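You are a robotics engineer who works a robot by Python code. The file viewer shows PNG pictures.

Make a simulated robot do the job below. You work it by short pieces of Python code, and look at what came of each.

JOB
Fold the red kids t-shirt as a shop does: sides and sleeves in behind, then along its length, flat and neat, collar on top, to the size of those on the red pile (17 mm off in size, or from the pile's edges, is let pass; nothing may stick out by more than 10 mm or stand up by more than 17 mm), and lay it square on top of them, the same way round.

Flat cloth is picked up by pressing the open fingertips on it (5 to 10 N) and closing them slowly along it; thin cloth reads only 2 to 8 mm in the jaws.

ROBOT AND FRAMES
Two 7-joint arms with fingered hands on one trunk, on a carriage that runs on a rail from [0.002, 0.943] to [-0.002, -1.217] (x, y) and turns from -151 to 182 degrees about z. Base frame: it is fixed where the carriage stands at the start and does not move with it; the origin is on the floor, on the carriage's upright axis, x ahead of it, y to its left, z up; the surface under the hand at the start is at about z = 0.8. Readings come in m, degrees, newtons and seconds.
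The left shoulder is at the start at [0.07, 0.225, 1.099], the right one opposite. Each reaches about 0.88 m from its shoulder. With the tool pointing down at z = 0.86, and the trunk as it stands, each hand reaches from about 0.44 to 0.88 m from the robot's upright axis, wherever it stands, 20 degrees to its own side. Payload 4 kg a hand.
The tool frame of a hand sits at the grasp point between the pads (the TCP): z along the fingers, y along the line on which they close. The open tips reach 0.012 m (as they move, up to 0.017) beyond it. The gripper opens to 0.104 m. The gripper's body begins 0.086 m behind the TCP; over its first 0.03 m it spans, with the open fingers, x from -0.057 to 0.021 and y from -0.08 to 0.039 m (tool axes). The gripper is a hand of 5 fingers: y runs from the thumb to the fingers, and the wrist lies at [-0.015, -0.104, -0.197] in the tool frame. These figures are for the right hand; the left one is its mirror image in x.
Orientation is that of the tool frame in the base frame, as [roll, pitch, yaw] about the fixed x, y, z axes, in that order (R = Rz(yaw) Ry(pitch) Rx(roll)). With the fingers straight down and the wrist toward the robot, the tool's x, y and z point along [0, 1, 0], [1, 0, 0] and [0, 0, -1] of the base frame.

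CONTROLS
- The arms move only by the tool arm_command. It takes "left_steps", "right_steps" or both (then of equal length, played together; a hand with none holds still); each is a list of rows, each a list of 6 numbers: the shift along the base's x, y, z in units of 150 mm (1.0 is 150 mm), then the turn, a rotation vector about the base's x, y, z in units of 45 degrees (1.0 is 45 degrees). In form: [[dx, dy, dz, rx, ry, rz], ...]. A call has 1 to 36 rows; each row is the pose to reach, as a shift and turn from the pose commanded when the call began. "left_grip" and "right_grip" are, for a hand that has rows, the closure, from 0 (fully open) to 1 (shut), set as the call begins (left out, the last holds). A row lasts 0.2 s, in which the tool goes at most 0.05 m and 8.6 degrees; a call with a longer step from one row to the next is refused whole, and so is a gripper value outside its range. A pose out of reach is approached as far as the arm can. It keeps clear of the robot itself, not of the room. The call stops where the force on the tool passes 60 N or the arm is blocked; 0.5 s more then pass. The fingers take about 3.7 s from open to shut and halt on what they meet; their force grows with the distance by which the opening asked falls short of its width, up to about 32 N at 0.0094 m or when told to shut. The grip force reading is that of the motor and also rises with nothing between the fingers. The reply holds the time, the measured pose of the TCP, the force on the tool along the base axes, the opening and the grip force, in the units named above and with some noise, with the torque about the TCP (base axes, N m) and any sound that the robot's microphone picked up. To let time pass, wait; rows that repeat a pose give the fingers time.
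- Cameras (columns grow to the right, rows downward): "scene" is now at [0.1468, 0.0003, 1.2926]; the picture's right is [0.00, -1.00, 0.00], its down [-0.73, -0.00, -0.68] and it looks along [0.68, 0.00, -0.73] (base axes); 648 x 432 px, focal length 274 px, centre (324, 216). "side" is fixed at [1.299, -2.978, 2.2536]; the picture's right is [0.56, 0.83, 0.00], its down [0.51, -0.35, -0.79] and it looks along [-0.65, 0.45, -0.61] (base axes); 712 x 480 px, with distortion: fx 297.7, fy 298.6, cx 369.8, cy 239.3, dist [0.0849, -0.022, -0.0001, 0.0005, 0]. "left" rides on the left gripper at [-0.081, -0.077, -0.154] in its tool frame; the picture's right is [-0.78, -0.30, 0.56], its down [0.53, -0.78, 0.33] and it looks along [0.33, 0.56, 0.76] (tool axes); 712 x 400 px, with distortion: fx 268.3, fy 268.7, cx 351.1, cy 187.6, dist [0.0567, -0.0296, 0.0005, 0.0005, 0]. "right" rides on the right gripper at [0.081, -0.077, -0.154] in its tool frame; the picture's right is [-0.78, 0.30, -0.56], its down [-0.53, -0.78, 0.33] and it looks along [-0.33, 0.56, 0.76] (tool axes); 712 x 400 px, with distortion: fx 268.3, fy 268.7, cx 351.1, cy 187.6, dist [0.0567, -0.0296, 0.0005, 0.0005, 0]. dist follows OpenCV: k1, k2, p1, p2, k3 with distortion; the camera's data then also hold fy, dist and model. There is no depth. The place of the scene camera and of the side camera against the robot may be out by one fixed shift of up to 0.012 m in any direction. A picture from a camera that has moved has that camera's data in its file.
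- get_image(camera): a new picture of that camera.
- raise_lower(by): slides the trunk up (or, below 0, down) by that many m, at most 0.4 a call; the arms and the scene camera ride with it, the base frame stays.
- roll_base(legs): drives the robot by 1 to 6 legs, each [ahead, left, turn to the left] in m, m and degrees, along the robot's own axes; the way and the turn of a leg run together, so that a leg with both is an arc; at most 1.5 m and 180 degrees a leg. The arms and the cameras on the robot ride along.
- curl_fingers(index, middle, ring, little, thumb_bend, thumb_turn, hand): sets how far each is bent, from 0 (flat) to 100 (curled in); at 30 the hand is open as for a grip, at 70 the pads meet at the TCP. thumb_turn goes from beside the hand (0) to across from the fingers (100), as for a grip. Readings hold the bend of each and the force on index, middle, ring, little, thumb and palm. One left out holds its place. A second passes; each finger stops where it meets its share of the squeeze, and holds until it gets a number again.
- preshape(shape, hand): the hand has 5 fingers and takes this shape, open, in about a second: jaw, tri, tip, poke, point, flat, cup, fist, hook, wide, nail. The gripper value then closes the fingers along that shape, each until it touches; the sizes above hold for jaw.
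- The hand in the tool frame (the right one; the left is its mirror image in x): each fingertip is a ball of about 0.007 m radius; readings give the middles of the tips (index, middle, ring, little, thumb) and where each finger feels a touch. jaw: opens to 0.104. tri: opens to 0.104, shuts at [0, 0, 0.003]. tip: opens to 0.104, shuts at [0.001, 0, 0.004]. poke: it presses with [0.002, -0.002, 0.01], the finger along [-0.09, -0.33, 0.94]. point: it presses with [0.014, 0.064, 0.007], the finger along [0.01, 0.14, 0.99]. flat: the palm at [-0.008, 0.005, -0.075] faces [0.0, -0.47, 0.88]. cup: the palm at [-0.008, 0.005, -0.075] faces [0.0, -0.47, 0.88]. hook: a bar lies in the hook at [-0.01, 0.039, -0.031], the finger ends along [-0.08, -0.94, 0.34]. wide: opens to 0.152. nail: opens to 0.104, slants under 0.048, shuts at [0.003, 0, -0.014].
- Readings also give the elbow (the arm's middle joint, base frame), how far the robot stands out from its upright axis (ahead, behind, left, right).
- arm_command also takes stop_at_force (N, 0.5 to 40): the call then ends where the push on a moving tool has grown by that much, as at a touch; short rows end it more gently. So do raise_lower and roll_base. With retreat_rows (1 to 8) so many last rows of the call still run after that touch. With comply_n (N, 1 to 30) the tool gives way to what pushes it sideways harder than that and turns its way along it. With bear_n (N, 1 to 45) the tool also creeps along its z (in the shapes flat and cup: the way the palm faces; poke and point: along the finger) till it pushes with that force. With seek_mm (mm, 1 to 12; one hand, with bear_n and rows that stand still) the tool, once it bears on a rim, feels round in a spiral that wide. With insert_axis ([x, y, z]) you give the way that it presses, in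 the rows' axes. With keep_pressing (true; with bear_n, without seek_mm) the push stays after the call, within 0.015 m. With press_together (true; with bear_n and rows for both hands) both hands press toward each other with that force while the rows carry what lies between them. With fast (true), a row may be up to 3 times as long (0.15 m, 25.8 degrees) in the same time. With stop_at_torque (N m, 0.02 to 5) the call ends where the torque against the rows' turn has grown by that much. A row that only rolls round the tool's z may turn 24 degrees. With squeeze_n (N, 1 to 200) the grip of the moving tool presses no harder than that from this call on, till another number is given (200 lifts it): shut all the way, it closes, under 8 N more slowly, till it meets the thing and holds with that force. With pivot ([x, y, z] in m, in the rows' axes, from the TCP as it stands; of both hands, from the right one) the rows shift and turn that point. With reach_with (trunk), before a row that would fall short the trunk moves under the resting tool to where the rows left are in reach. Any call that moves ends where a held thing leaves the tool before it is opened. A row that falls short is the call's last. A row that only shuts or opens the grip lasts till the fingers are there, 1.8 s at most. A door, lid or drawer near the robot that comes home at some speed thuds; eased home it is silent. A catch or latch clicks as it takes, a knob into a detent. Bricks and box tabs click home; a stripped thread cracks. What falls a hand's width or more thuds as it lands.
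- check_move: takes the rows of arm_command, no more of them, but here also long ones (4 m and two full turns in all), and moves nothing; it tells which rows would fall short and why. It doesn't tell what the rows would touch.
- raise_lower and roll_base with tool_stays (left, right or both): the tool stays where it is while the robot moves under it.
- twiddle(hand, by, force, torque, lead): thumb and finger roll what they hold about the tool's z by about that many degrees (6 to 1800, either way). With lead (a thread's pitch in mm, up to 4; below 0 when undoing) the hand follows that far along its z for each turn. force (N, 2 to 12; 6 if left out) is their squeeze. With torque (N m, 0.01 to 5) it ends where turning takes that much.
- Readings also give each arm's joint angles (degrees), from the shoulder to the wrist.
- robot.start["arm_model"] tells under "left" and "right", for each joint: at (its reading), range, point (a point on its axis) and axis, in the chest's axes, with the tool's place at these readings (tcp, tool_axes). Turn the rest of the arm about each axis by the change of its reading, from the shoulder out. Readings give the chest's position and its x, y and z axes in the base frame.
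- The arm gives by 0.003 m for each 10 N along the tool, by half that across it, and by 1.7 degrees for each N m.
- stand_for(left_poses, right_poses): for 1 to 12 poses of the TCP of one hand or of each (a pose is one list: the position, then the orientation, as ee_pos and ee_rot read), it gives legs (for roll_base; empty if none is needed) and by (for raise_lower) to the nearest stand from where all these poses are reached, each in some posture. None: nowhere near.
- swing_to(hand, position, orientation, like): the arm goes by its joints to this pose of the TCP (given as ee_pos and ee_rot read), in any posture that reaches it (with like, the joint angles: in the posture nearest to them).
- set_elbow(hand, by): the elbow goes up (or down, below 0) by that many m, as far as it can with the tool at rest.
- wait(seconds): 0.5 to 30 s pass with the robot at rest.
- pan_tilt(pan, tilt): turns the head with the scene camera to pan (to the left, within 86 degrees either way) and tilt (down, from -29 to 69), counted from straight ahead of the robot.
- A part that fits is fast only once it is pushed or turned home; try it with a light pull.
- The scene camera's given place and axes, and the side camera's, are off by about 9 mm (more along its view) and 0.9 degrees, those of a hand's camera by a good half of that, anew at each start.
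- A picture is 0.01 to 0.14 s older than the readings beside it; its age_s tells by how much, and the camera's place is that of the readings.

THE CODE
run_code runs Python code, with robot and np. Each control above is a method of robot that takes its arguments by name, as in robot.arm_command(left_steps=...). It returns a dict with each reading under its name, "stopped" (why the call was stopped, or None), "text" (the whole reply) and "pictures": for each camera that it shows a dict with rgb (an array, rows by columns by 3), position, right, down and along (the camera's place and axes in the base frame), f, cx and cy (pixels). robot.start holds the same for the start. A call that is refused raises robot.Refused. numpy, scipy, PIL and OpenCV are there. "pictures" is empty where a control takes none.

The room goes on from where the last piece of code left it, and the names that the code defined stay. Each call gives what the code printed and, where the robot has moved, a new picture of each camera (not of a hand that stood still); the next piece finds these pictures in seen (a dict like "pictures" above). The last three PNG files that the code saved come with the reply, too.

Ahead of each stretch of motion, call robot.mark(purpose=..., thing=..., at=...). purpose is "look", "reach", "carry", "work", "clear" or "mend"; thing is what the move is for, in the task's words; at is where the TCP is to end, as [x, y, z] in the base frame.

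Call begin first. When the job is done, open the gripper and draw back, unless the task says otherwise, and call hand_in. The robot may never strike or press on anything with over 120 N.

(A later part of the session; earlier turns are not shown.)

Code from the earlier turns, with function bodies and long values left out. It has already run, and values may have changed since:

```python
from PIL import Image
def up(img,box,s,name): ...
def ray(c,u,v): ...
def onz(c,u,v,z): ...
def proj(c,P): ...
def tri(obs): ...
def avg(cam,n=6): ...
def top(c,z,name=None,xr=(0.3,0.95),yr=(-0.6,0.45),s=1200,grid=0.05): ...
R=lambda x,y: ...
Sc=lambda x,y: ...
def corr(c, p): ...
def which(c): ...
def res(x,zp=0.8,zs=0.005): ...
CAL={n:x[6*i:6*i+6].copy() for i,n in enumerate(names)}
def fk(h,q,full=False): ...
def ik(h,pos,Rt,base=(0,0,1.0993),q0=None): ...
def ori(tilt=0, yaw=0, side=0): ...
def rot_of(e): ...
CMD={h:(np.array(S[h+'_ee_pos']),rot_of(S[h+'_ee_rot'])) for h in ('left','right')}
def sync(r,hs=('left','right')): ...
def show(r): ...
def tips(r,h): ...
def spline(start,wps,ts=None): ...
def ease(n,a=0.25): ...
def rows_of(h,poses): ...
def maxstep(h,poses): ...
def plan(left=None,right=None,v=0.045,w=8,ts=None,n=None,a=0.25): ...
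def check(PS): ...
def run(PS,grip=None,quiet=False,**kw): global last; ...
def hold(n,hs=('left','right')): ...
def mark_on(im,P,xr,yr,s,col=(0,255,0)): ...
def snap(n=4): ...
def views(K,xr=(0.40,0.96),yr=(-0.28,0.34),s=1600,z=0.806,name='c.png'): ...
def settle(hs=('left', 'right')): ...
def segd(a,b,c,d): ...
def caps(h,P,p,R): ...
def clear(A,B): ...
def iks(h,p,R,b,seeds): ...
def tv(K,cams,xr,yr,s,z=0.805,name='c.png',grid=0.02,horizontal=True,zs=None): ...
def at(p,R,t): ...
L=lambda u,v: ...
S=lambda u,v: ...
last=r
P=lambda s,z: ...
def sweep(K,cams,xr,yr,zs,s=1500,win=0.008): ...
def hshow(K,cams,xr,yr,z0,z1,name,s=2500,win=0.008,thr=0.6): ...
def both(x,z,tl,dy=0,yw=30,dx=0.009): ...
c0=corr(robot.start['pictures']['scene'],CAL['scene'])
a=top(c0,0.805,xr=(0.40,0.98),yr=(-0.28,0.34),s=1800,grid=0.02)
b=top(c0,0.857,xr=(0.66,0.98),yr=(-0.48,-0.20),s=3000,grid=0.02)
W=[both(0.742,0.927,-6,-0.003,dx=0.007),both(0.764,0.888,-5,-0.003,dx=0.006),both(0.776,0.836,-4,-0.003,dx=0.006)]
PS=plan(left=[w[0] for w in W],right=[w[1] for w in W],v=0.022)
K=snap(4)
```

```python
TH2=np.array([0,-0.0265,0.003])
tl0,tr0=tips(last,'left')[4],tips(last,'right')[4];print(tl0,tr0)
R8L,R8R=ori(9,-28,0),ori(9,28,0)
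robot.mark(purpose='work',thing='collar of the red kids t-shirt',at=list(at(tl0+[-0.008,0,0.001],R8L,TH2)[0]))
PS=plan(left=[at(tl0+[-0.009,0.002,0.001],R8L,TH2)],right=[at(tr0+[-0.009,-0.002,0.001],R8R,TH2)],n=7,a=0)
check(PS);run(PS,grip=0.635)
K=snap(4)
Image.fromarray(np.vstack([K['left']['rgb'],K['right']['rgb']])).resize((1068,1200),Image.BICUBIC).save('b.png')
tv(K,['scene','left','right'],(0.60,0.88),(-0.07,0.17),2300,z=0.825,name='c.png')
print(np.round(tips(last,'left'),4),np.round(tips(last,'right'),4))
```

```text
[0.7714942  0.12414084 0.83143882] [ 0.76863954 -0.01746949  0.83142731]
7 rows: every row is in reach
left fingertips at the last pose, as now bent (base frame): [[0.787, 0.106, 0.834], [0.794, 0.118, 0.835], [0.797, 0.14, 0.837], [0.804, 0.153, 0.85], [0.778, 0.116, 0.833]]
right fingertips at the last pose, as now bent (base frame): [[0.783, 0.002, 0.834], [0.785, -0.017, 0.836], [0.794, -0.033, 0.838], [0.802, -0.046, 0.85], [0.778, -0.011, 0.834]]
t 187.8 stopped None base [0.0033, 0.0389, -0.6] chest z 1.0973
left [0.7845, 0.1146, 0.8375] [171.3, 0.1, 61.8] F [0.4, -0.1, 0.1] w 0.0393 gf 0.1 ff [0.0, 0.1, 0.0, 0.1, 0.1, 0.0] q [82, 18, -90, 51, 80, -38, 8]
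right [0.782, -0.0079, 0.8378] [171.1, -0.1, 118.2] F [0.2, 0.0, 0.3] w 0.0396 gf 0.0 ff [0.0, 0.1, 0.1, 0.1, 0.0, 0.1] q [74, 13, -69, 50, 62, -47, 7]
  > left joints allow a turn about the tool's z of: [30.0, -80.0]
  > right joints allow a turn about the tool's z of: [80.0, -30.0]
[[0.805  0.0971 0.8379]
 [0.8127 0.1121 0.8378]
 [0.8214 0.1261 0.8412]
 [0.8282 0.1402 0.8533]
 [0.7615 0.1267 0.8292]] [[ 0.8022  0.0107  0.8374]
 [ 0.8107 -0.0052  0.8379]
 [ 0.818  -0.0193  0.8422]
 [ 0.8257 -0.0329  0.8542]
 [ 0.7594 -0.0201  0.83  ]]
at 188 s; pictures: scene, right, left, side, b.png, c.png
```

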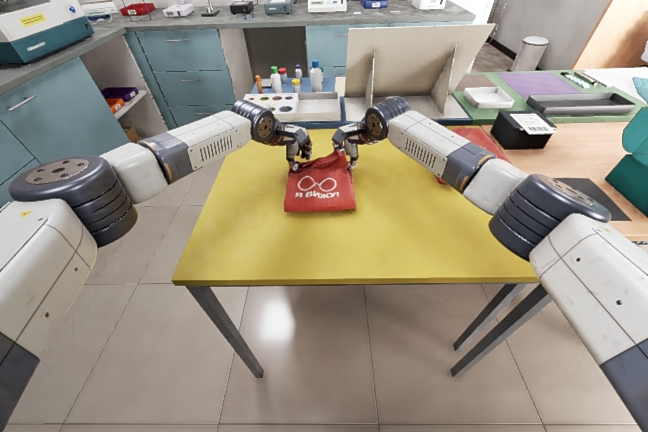

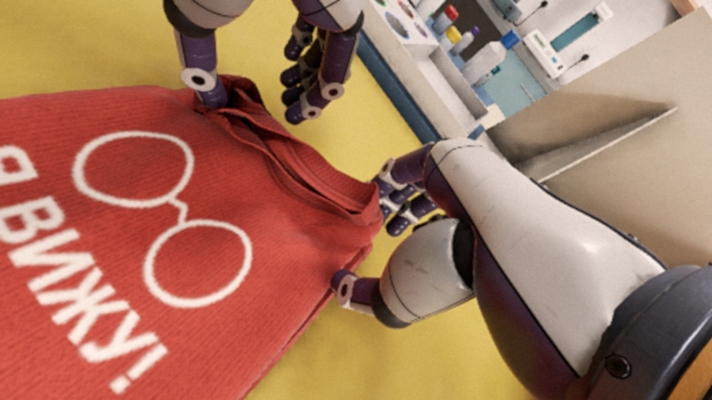

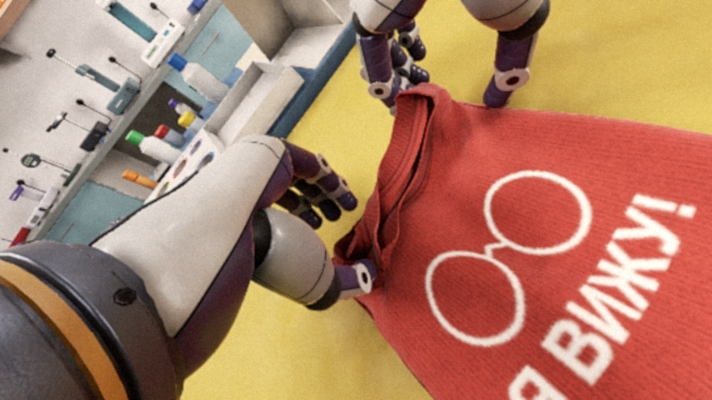

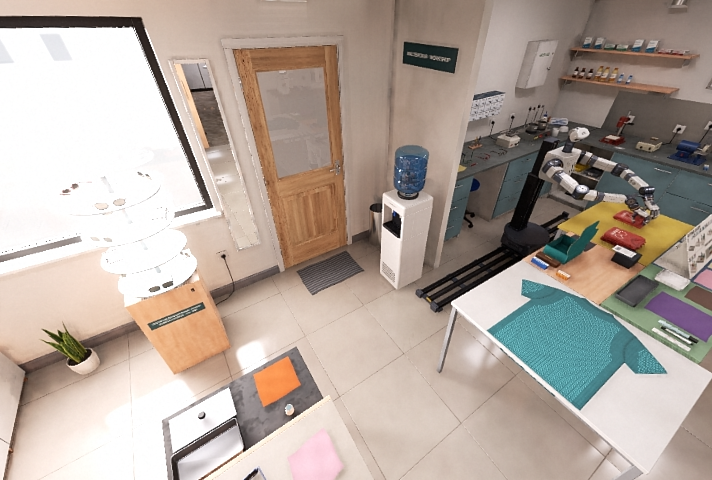

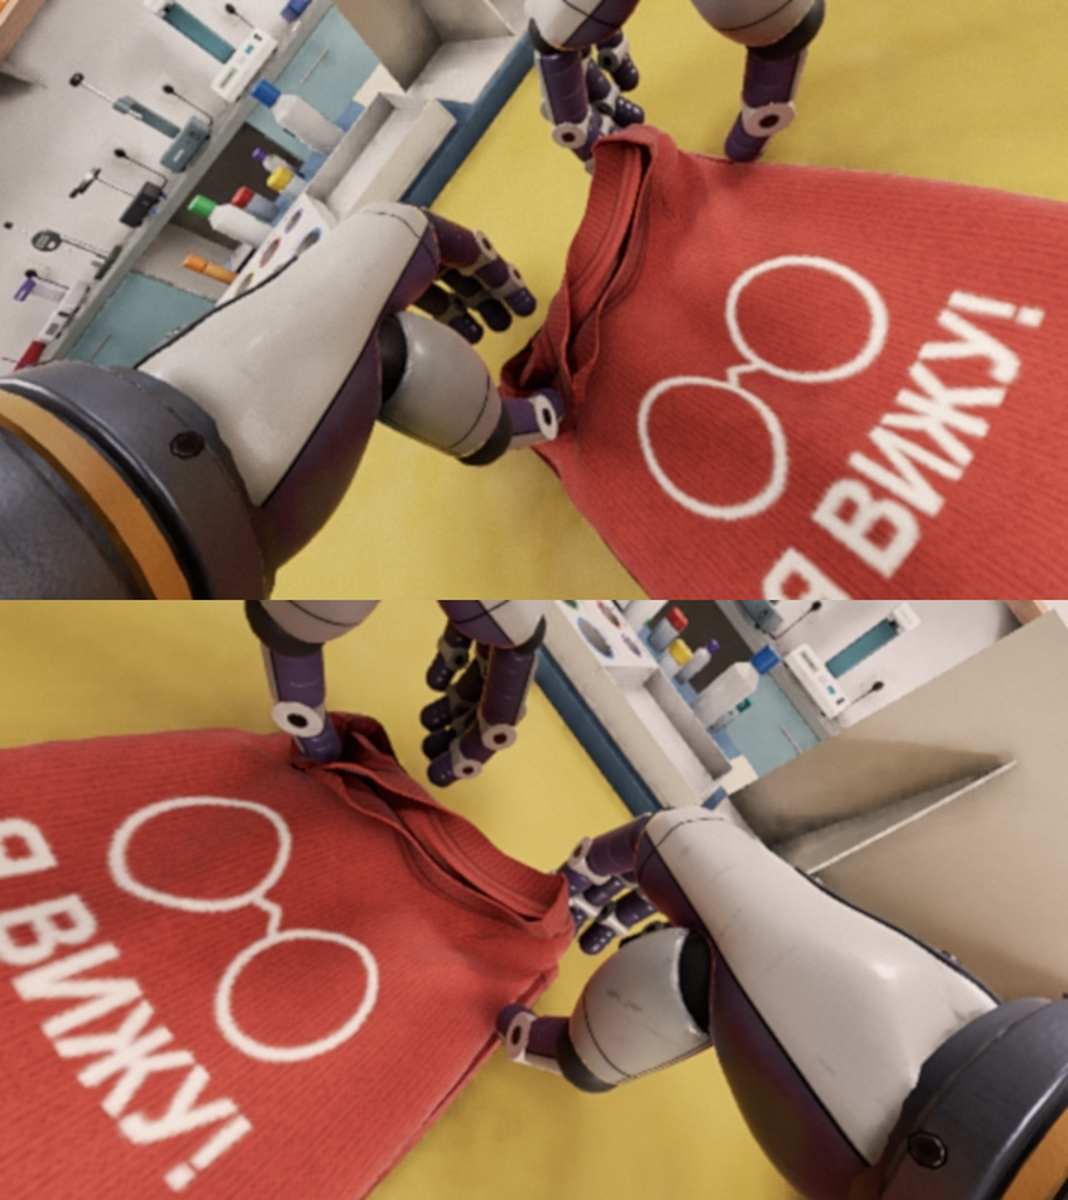

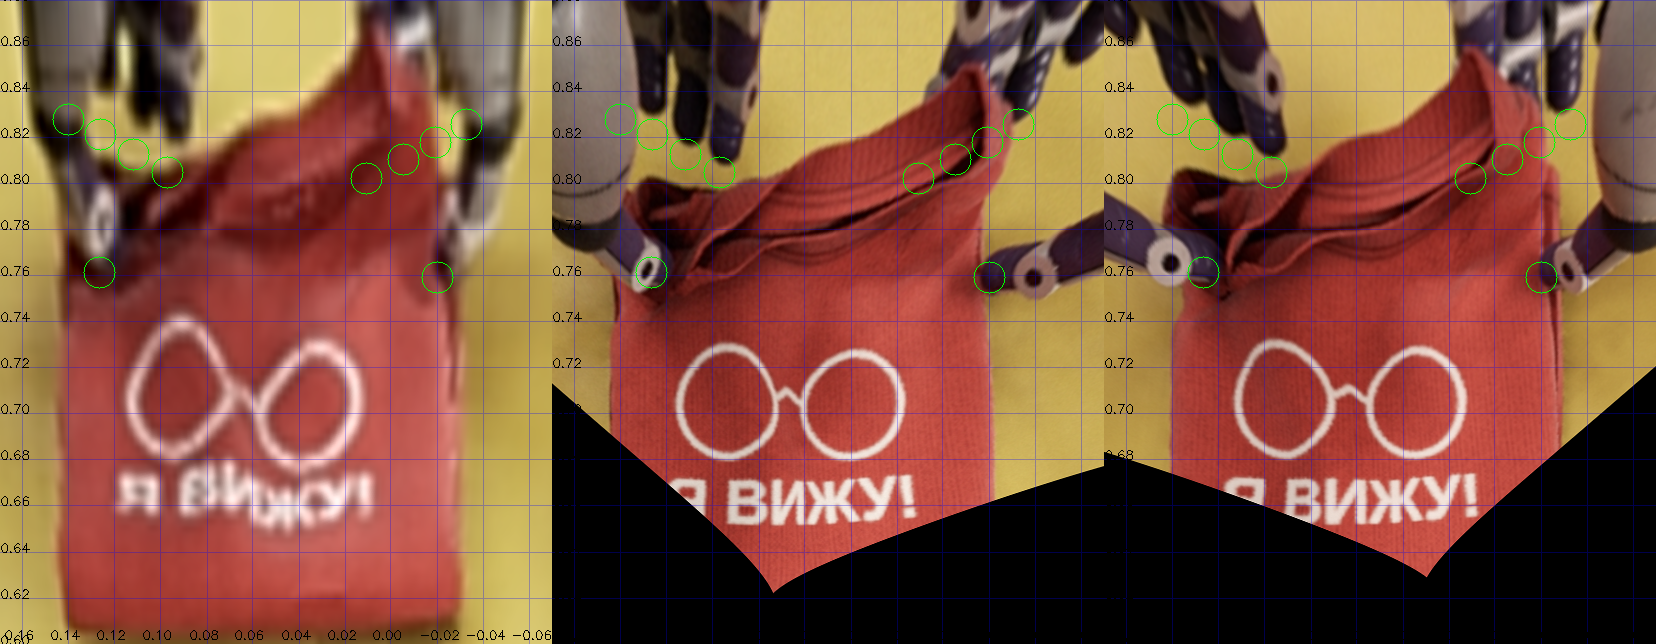

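```python
TH2=np.array([0,-0.0272,0.003])
def TB(h,x,y,z,tl,yw): return at((x,y,z),ori(tl,-yw if h=='left' else yw,0),TH2)
WL=[TB('left',0.782,0.124,0.8275,16,27),TB('left',0.805,0.121,0.8250,24,25),TB('left',0.828,0.119,0.8230,30,24)]
WR=[TB('right',0.780,-0.015,0.8290,16,27),TB('right',0.803,-0.009,0.8260,24,25),TB('right',0.826,-0.006,0.8235,30,24)]
PS=plan(left=WL,right=WR,n=10);check(PS)
robot.mark(purpose='work',thing='collar of the red kids t-shirt',at=list(WL[-1][0]))
run(PS)
K=snap(4)
Image.fromarray(np.vstack([K['left']['rgb'],K['right']['rgb']])).resize((1068,1200),Image.BICUBIC).save('b.png')
tv(K,['scene','left','right'],(0.60,0.90),(-0.07,0.17),2300,z=0.82,name='c.png')
print(np.round(tips(last,'left'),4),np.round(tips(last,'right'),4))
```

```text
10 rows: every row is in reach
left fingertips at the last pose, as now bent (base frame): [[0.868, 0.095, 0.847], [0.875, 0.111, 0.847], [0.88, 0.126, 0.851], [0.883, 0.142, 0.863], [0.828, 0.119, 0.822]]
right fingertips at the last pose, as now bent (base frame): [[0.866, 0.018, 0.847], [0.873, 0.003, 0.847], [0.878, -0.013, 0.851], [0.879, -0.028, 0.862], [0.826, -0.006, 0.822]]
t 190.4 stopped None base [0.0033, 0.0389, -0.6] chest z 1.0973
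left [0.8481, 0.1105, 0.8374] [150.2, 0.2, 66.1] F [0.2, -0.2, -0.1] w 0.0393 gf 0.2 ff [0.0, 0.0, 0.0, 0.0, 0.0, 0.1] q [76, 15, -87, 42, 66, -13, 18]
right [0.8459, 0.0019, 0.8377] [150.3, 0.1, 113.9] F [0.0, -0.2, 0.2] w 0.0396 gf 0.1 ff [0.0, 0.1, 0.0, 0.1, 0.0, 0.1] q [69, 9, -66, 40, 51, -21, 11]
  > left joints allow a turn about the tool's z of: [0.0, 0.0]
  > right joints allow a turn about the tool's z of: [0.0, 0.0]
[[0.8681 0.0954 0.8473]
 [0.8747 0.1109 0.8471]
 [0.8811 0.1261 0.8505]
 [0.8829 0.1424 0.8616]
 [0.8286 0.1189 0.8203]] [[ 0.866   0.0183  0.8468]
 [ 0.873   0.0017  0.8472]
 [ 0.8779 -0.0134  0.8512]
 [ 0.8806 -0.0293  0.8626]
 [ 0.8265 -0.0068  0.8213]]
at 191 s; pictures: scene, right, left, side, b.png, c.png
```

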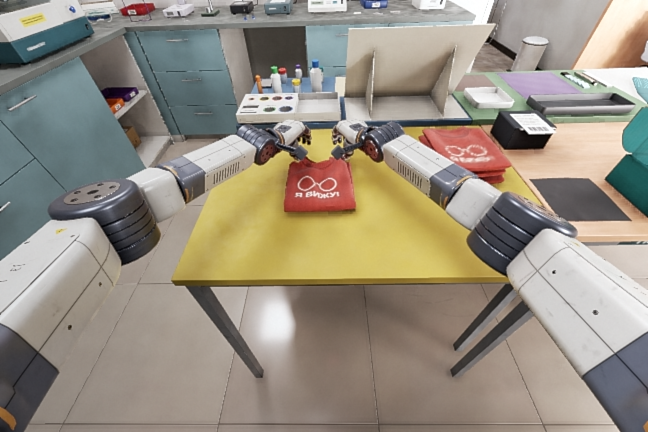

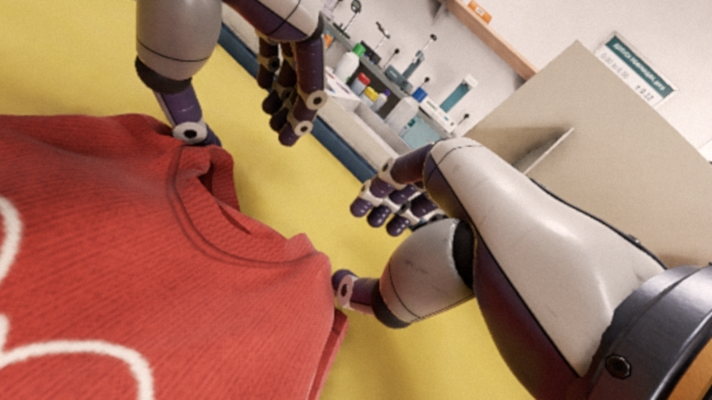

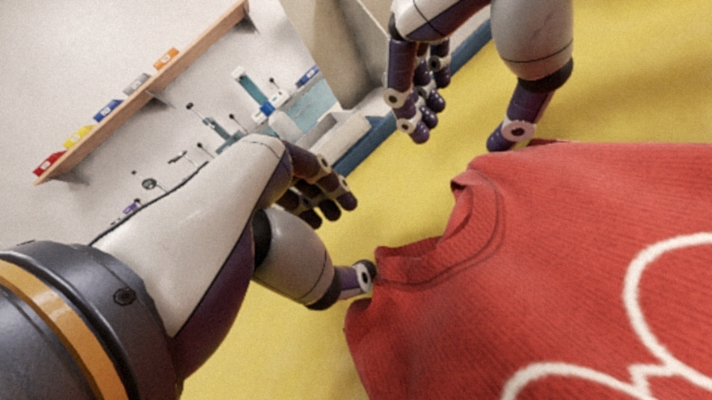

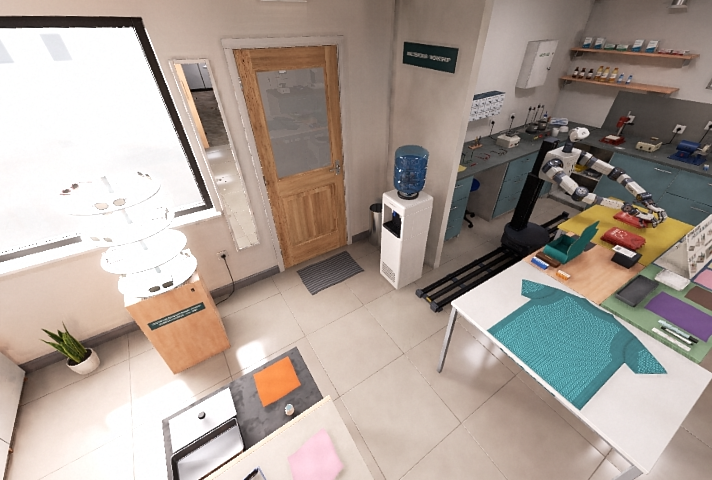

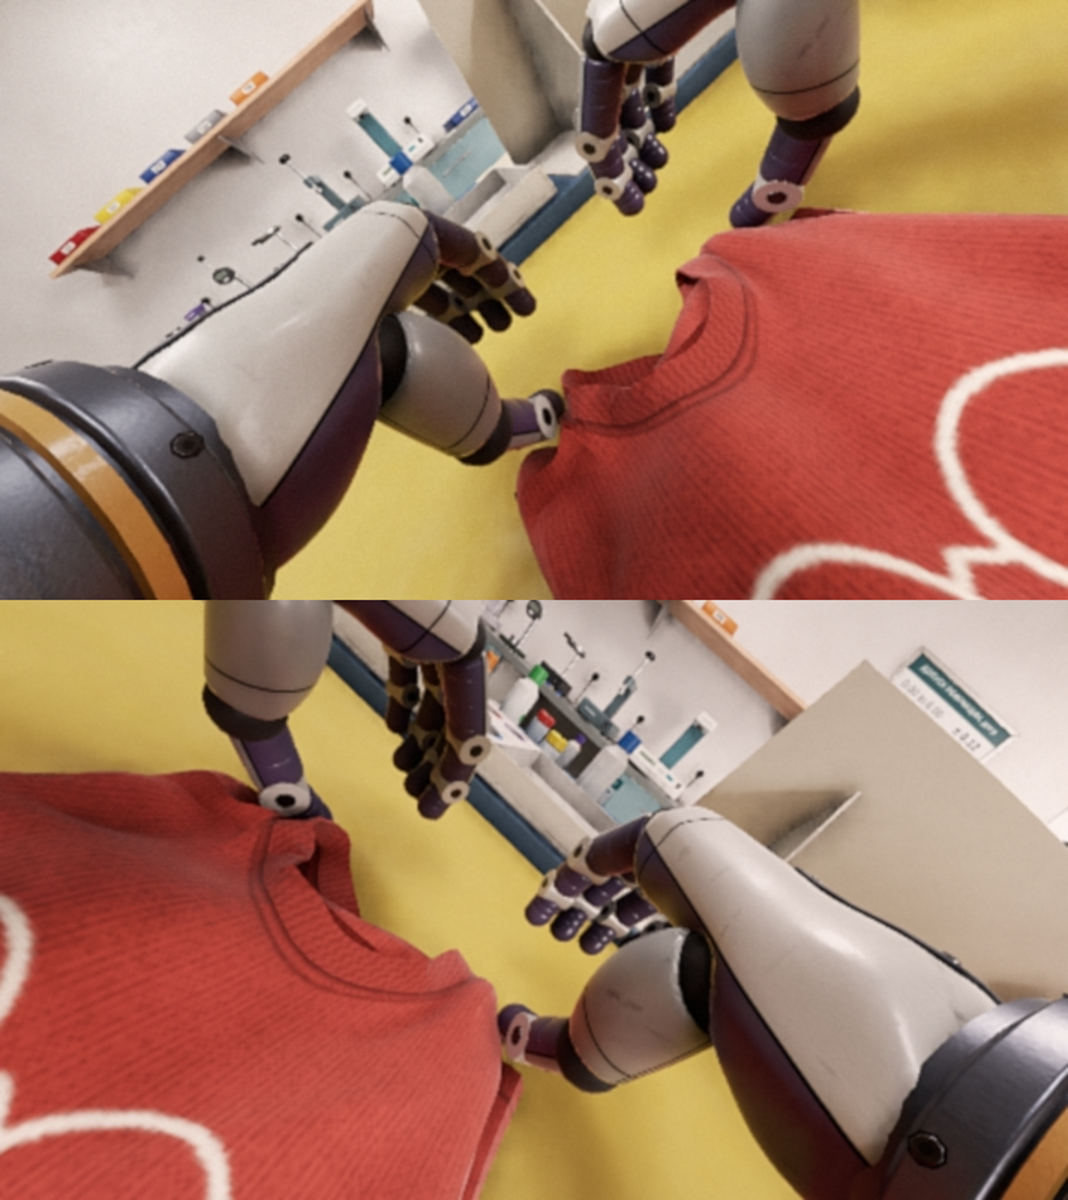

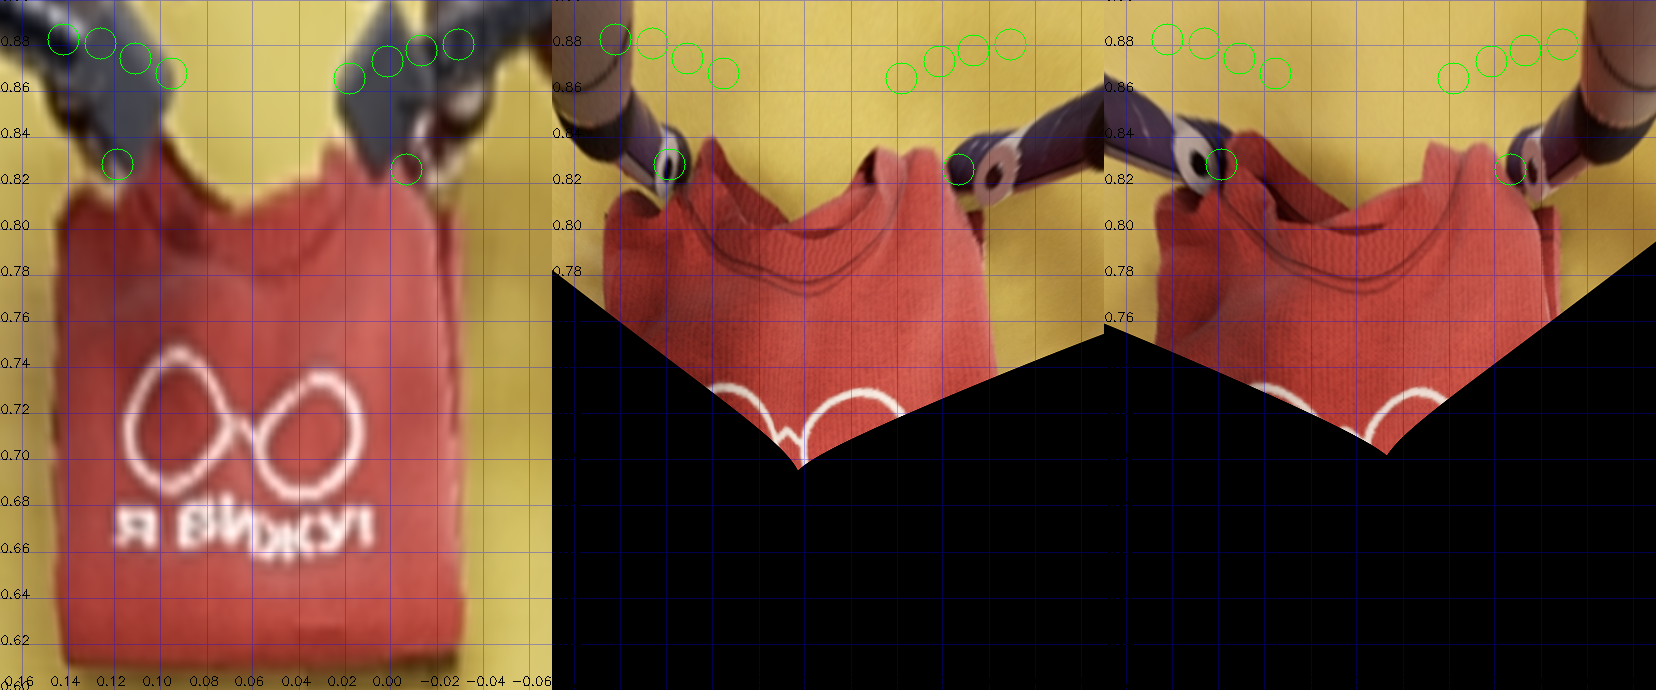

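```python
robot.mark(purpose='reach',thing='fold edge of the red kids t-shirt',at=[0.68,0.145,0.92])
WL=[(CMD['left'][0]+[0.0,0.003,0.03],ori(28,-24,0)),((0.78,0.13,0.91),ori(18,-27,0)),((0.68,0.145,0.92),ori(10,-28,0))]
WR=[(CMD['right'][0]+[0.0,-0.003,0.03],ori(28,24,0)),((0.78,-0.016,0.91),ori(18,27,0)),((0.68,-0.03,0.92),ori(10,28,0))]
PS=plan(left=WL,right=WR);check(PS);run(PS)
K=snap(5)
Image.fromarray(np.vstack([K['left']['rgb'][0:330,180:620],K['right']['rgb'][0:330,90:530]])).resize((880,1320),Image.BICUBIC).save('b.png')
tv(K,['scene','left','right'],(0.58,0.88),(-0.07,0.17),2300,z=0.82,name='c.png')
```

```text
7 rows: every row is in reach
left fingertips at the last pose, as now bent (base frame): [[0.7, 0.128, 0.919], [0.708, 0.143, 0.919], [0.716, 0.157, 0.923], [0.723, 0.171, 0.935], [0.657, 0.158, 0.911]]
right fingertips at the last pose, as now bent (base frame): [[0.7, -0.013, 0.919], [0.708, -0.028, 0.919], [0.716, -0.042, 0.923], [0.722, -0.055, 0.935], [0.657, -0.043, 0.911]]
t 192.5 stopped None base [0.0033, 0.0389, -0.6] chest z 1.0963
left [0.68, 0.1456, 0.9181] [169.9, 0.0, 62.0] F [0.3, -0.3, -0.2] w 0.0393 gf 0.1 ff [0.0, 0.0, 0.1, 0.0, 0.0, 0.1] q [91, 39, -92, 90, 67, -46, 33]
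right [0.6803, -0.0304, 0.9181] [170.1, 0.2, 117.8] F [0.3, 0.0, 0.2] w 0.0396 gf 0.1 ff [0.1, 0.0, 0.0, 0.1, 0.0, 0.0] q [76, 31, -69, 88, 56, -61, 29]
  > left joints allow a turn about the tool's z of: [100.0, -150.0]
  > right joints allow a turn about the tool's z of: [140.0, -100.0]
at 192 s; pictures: scene, right, left, side, b.png, c.png
```

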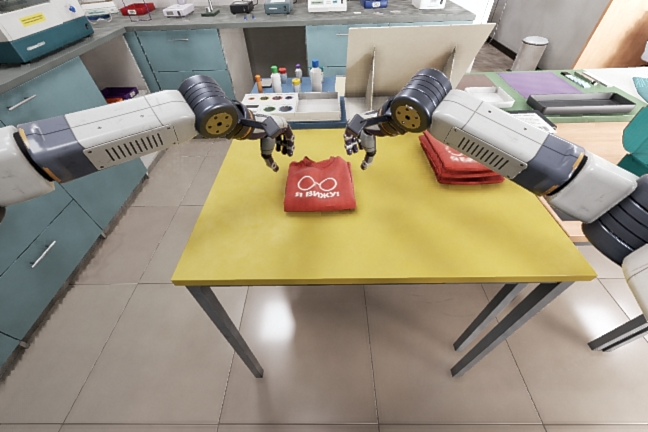

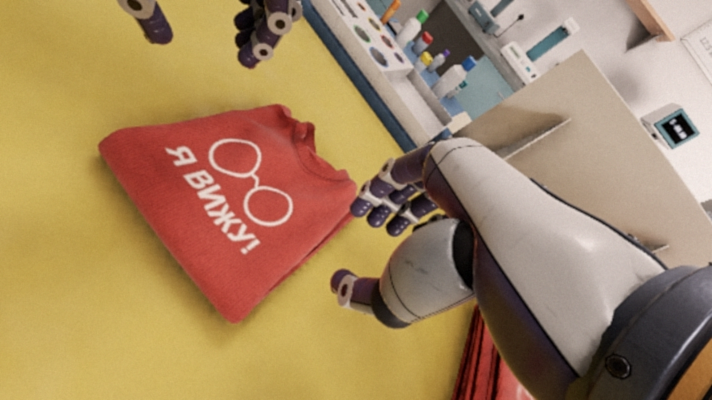

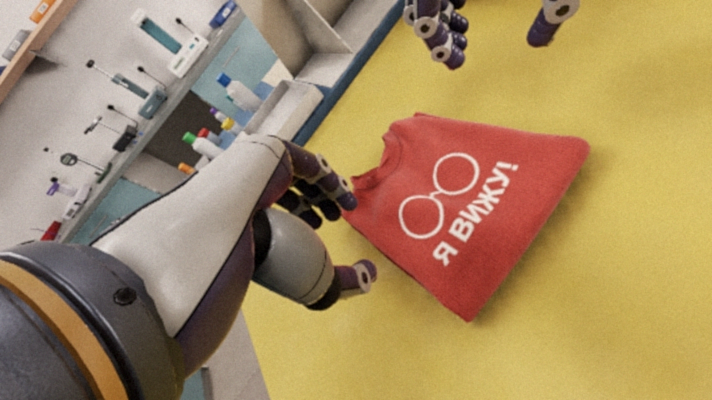

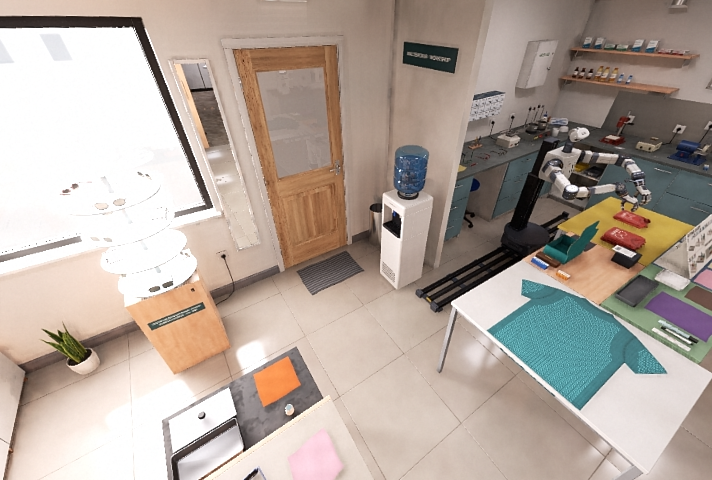

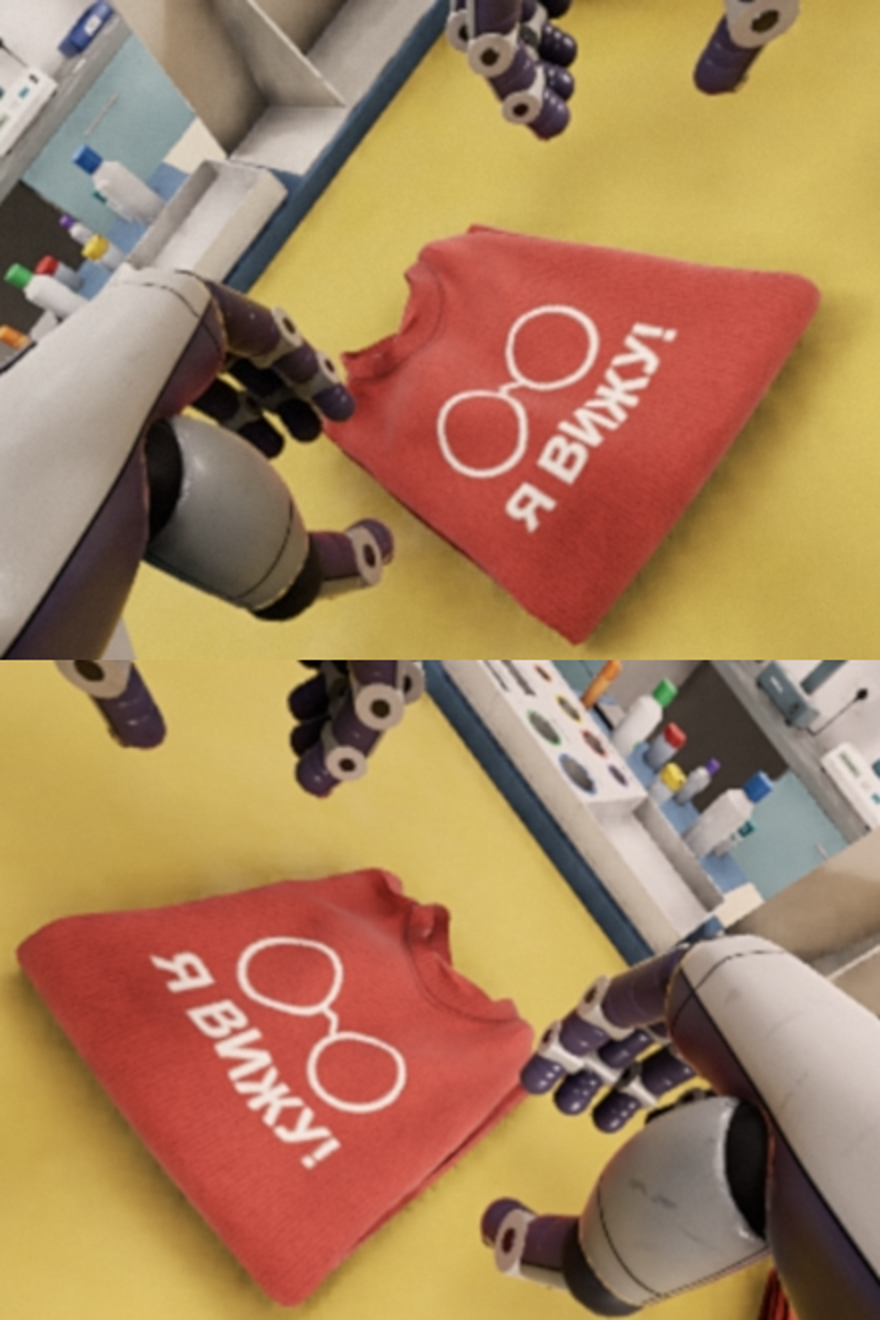

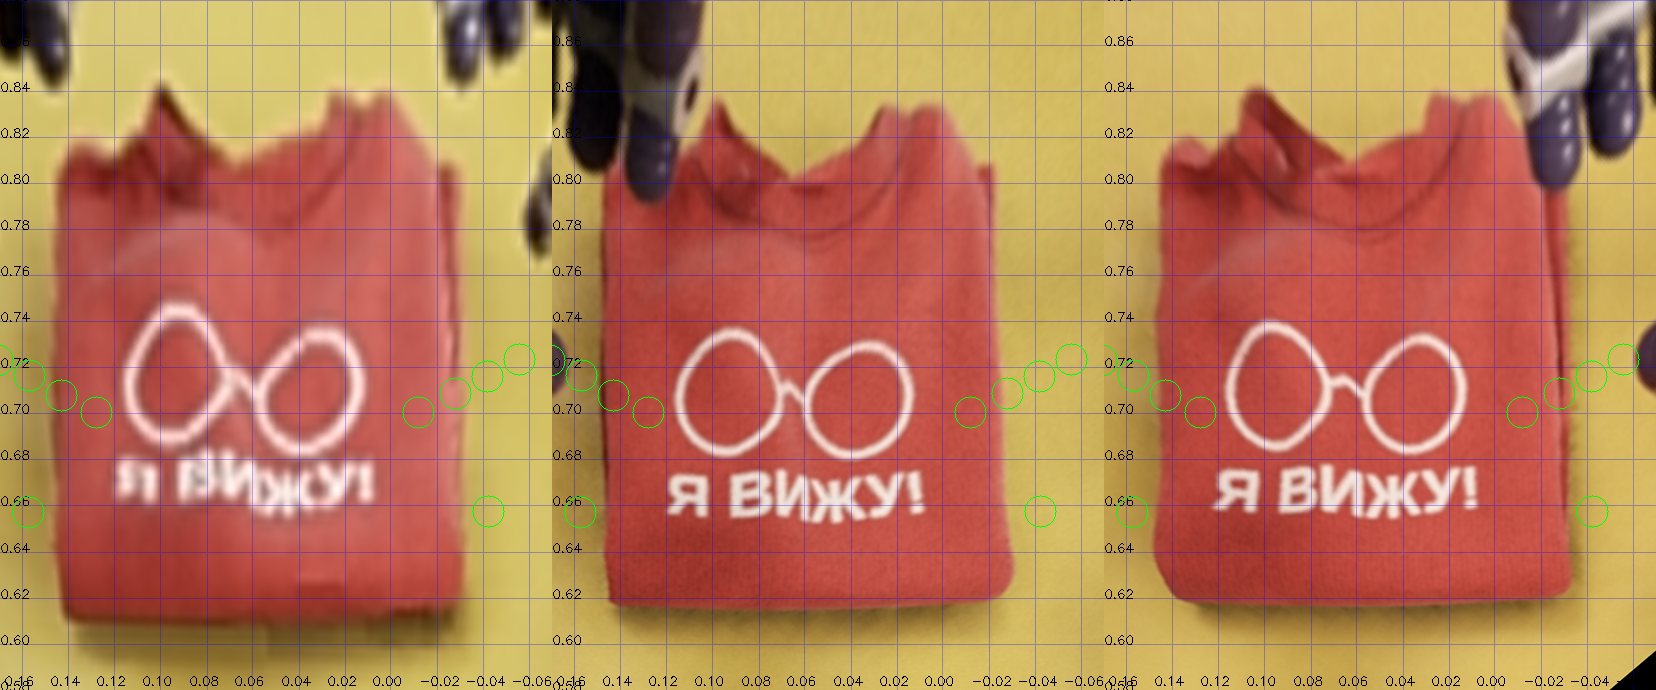

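```python
Z,Q=hshow(K,['right','left'],(0.59,0.86),(-0.05,0.17),0.80,0.85,'a.png',s=3000,win=0.009,thr=0.7)
up(K['scene']['rgb'],(275,145,365,220),11,'b.png')
qR=last['right_joint angles'];qL=last['left_joint angles']
for x,z,tl,yw,cz in [(0.63,0.815,6,24,1.097),(0.70,0.95,30,20,1.097),(0.78,1.10,45,16,1.097),(0.92,1.09,58,15,1.097),(0.93,1.09,60,14,1.097),(0.935,1.09,62,13,1.097),(0.92,1.05,55,15,1.097),(0.88,1.0,52,15,1.097),(0.80,0.93,45,16,1.097),(0.73,0.88,35,18,1.097),(0.73,0.88,20,20,1.097)]:
    qR,e,P=ik('right',(x,-0.065,z),ori(tl,yw,0),(0,0,cz),qR)
    print(x,z,tl,yw,np.round(qR).astype(int).tolist(),round(e,1),'elbow',np.round(P[3],2),'wrist',np.round(P[5],2))
```

```text
0.63 0.815 6 24 [65, 33, -73, 96, 43, -61, 41] 0.0 elbow [ 0.34 -0.39  0.98] wrist [ 0.52 -0.13  1.  ]
0.7 0.95 30 20 [68, 33, -64, 97, 28, -53, 48] 0.0 elbow [ 0.35 -0.4   0.99] wrist [ 0.53 -0.14  1.07]
0.78 1.1 45 16 [79, 26, -60, 83, 23, -47, 47] 0.0 elbow [ 0.38 -0.36  1.04] wrist [ 0.58 -0.14  1.17]
0.92 1.09 58 15 [81, 4, -52, 32, 8, -9, 44] 0.0 elbow [ 0.41 -0.24  1.06] wrist [ 0.71 -0.14  1.11]
0.93 1.09 60 14 [81, 0, -41, 24, 0, -3, 42] 0.0 elbow [ 0.41 -0.21  1.06] wrist [ 0.72 -0.13  1.1 ]
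0.935 1.09 62 13 [81, -4, -26, 18, -7, 1, 32] 0.0 elbow [ 0.41 -0.19  1.06] wrist [ 0.72 -0.13  1.09]
0.92 1.05 55 15 [78, 3, -47, 31, 15, -9, 31] 0.0 elbow [ 0.41 -0.23  1.04] wrist [ 0.71 -0.14  1.08]
0.88 1.0 52 15 [66, 8, -41, 52, 7, -19, 34] 0.0 elbow [ 0.38 -0.26  0.97] wrist [ 0.67 -0.14  1.04]
0.8 0.93 45 16 [52, 16, -42, 76, 6, -33, 36] 0.0 elbow [ 0.34 -0.31  0.91] wrist [ 0.6  -0.14  1.  ]
0.73 0.88 35 18 [47, 22, -45, 90, 12, -45, 35] 0.0 elbow [ 0.31 -0.34  0.89] wrist [ 0.55 -0.14  0.98]
0.73 0.88 20 20 [56, 20, -46, 83, 30, -58, 25] 0.0 elbow [ 0.35 -0.33  0.93] wrist [ 0.58 -0.14  1.03]
at 192 s; pictures: a.png, b.png
```

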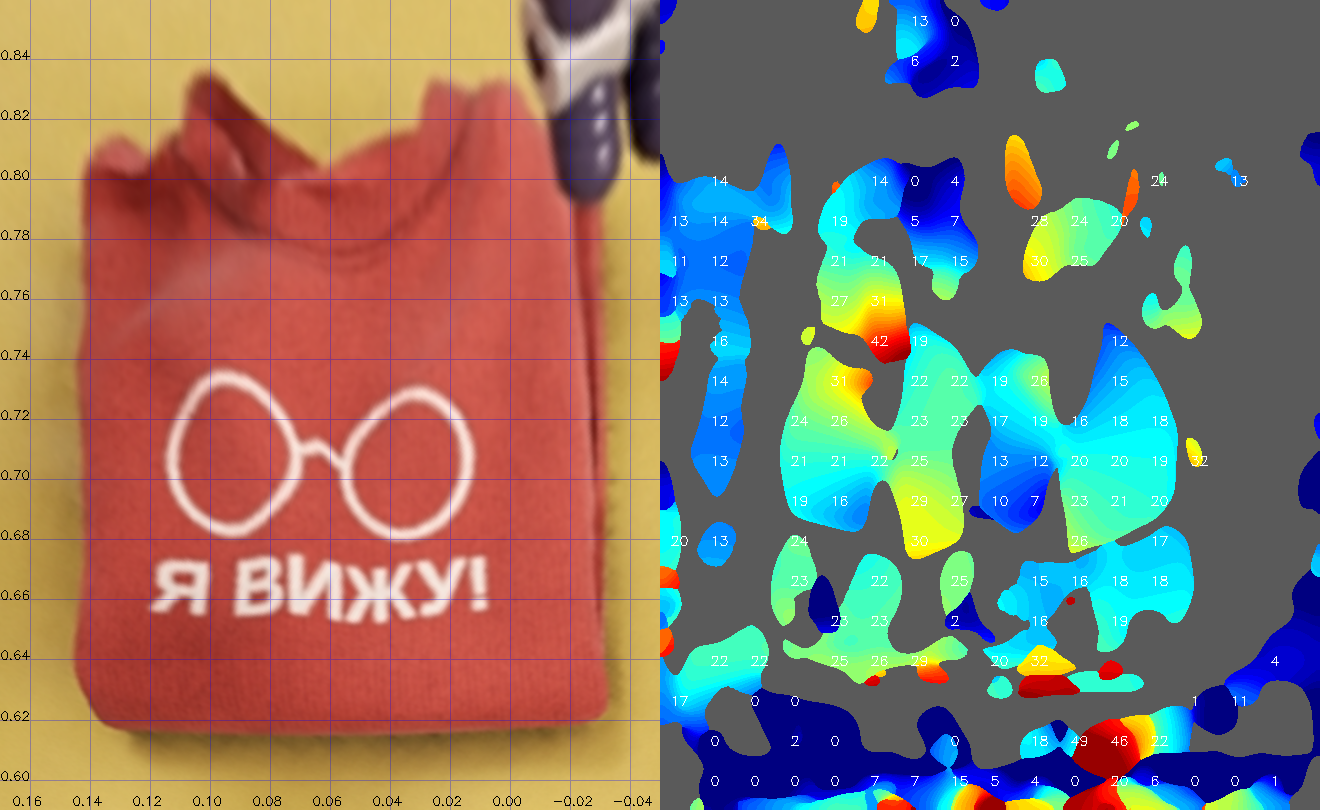

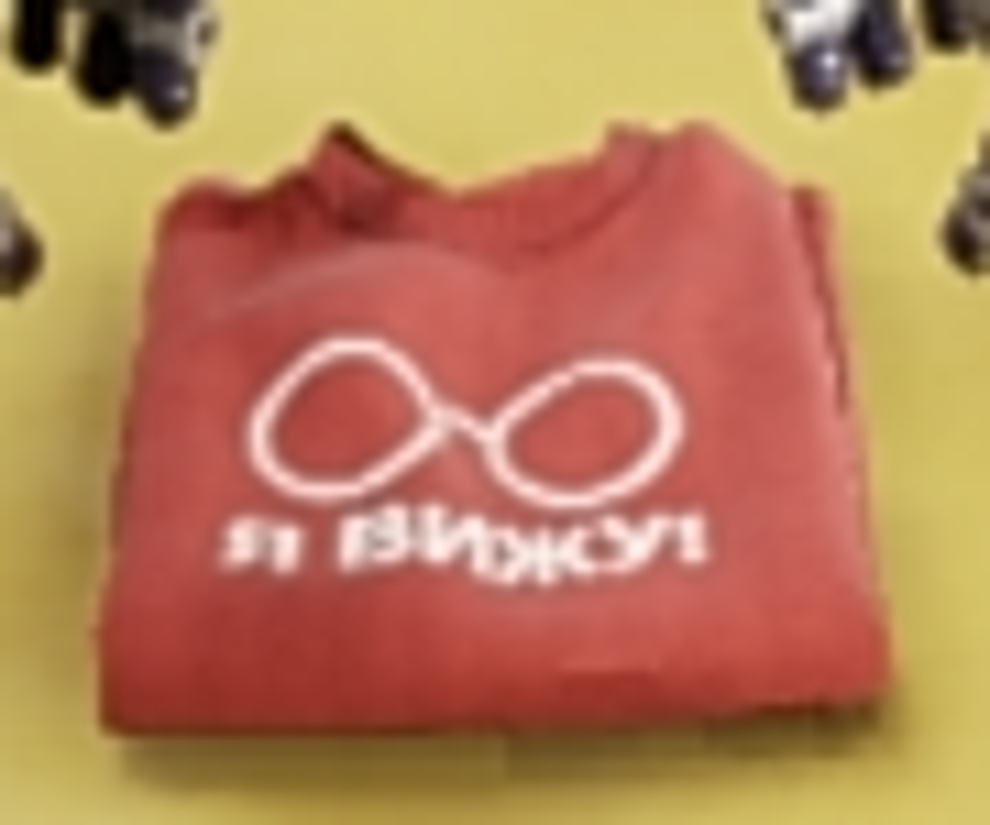

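```python
RL,RR=ori(6,-24,0),ori(6,24,0)
pL=np.array([0.631,0.120,0.818]);pR=np.array([0.631,-0.005,0.818])
robot.mark(purpose='reach',thing='fold edge of the red kids t-shirt',at=list(pL))
PS=plan(left=[(pL+[0.004,0.003,0.05],RL),(pL+[-0.001,0,0.02],RL),(pL,RL)],right=[(pR+[0.004,-0.003,0.05],RR),(pR+[-0.001,0,0.02],RR),(pR,RR)],n=8)
check(PS);run(PS,grip=0.675,quiet=True)
r=run(hold(4),bear_n=5.5);print(np.round(tips(r,'left'),4),np.round(tips(r,'right'),4))
K0=snap(2)
r=run(hold(9),grip=1.0,bear_n=5.5)
gL,gR=np.array(r['left_ee_pos']),np.array(r['right_ee_pos'])
CMD['left']=(gL-[0,0,0.002],RL);CMD['right']=(gR-[0,0,0.002],RR)
robot.mark(purpose='carry',thing='folded red kids t-shirt',at=[0.648,0.118,0.872])
run(plan(left=[(gL+[0.001,-0.001,0.015],RL),((0.645,0.118,0.872),ori(13,-23,0))],right=[(gR+[0.001,0.001,0.015],RR),((0.645,-0.003,0.872),ori(13,23,0))],n=6))
K=snap(4)
Image.fromarray(np.vstack([K['left']['rgb'][0:330,180:620],K['right']['rgb'][0:330,90:530]])).resize((880,1320),Image.BICUBIC).save('b.png')
up(K['scene']['rgb'],(265,135,375,230),9,'c.png')
```

```text
8 rows: every row is in reach
left fingertips at the last pose, as now bent (base frame): [[0.652, 0.104, 0.815], [0.659, 0.12, 0.815], [0.666, 0.134, 0.819], [0.674, 0.149, 0.831], [0.607, 0.131, 0.811]]
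right fingertips at the last pose, as now bent (base frame): [[0.652, 0.011, 0.815], [0.659, -0.005, 0.815], [0.666, -0.019, 0.819], [0.672, -0.033, 0.831], [0.606, -0.016, 0.81]]
t 196.1 stopped None base [0.0033, 0.0389, -0.6] chest z 1.0966
left [0.6306, 0.1205, 0.8166] [173.5, -0.1, 65.8] F [-0.1, 0.4, 4.4] w 0.0327 gf 0.0 ff [0.1, 0.1, 0.0, 0.1, 0.1, 0.0] q [83, 37, -97, 97, 49, -48, 53]
right [0.631, -0.0052, 0.8169] [173.6, -0.1, 113.9] F [-0.8, -0.5, 4.3] w 0.0336 gf 0.0 ff [0.0, 0.0, 0.0, 0.0, 0.1, 0.1] q [66, 30, -73, 94, 42, -61, 42]
  > left joints allow a turn about the tool's z of: [140.0, -170.0]
  > right joints allow a turn about the tool's z of: [150.0, -130.0]
[[0.6504 0.1049 0.8147]
 [0.6569 0.1197 0.8162]
 [0.6635 0.1355 0.8189]
 [0.672  0.1491 0.8318]
 [0.6086 0.1302 0.8102]] [[ 0.6505  0.0105  0.8157]
 [ 0.658  -0.0049  0.8162]
 [ 0.6648 -0.0201  0.8198]
 [ 0.6703 -0.0334  0.8317]
 [ 0.6087 -0.0151  0.8113]]
t 199.4 stopped None base [0.0033, 0.0389, -0.6] chest z 1.0966
left [0.6308, 0.1189, 0.819] [173.5, 0.1, 65.6] F [0.3, -2.7, 5.5] w 0.0 gf 31.7 ff [0.0, 0.0, 0.0, 0.0, 0.0, 0.0] q [84, 37, -97, 97, 50, -48, 53]
right [0.631, -0.0049, 0.8189] [173.6, -0.2, 114.0] F [0.5, 1.0, 5.7] w 0.0 gf 31.8 ff [0.1, 0.0, 0.1, 0.0, 0.0, 0.2] q [66, 30, -73, 94, 42, -61, 42]
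  > left joints allow a turn about the tool's z of: [140.0, -170.0]
  > right joints allow a turn about the tool's z of: [160.0, -130.0]
t 201.1 stopped None base [0.0033, 0.0389, -0.6] chest z 1.0966
left [0.6455, 0.1195, 0.8703] [167.0, 0.2, 67.1] F [0.3, -0.7, -0.4] w 0.0 gf 31.7 ff [0.0, 0.0, 0.0, 0.1, 0.0, 0.1] q [85, 39, -93, 100, 46, -49, 56]
right [0.6449, -0.0038, 0.8705] [167.1, 0.0, 113.3] F [0.2, 0.3, -0.2] w 0.0 gf 31.6 ff [0.1, 0.0, 0.1, 0.0, 0.1, 0.1] q [68, 31, -70, 98, 39, -62, 44]
  > left joints allow a turn about the tool's z of: [30.0, -150.0]
  > right joints allow a turn about the tool's z of: [150.0, -170.0]
at 201 s; pictures: scene, right, left, side, b.png, c.png
```

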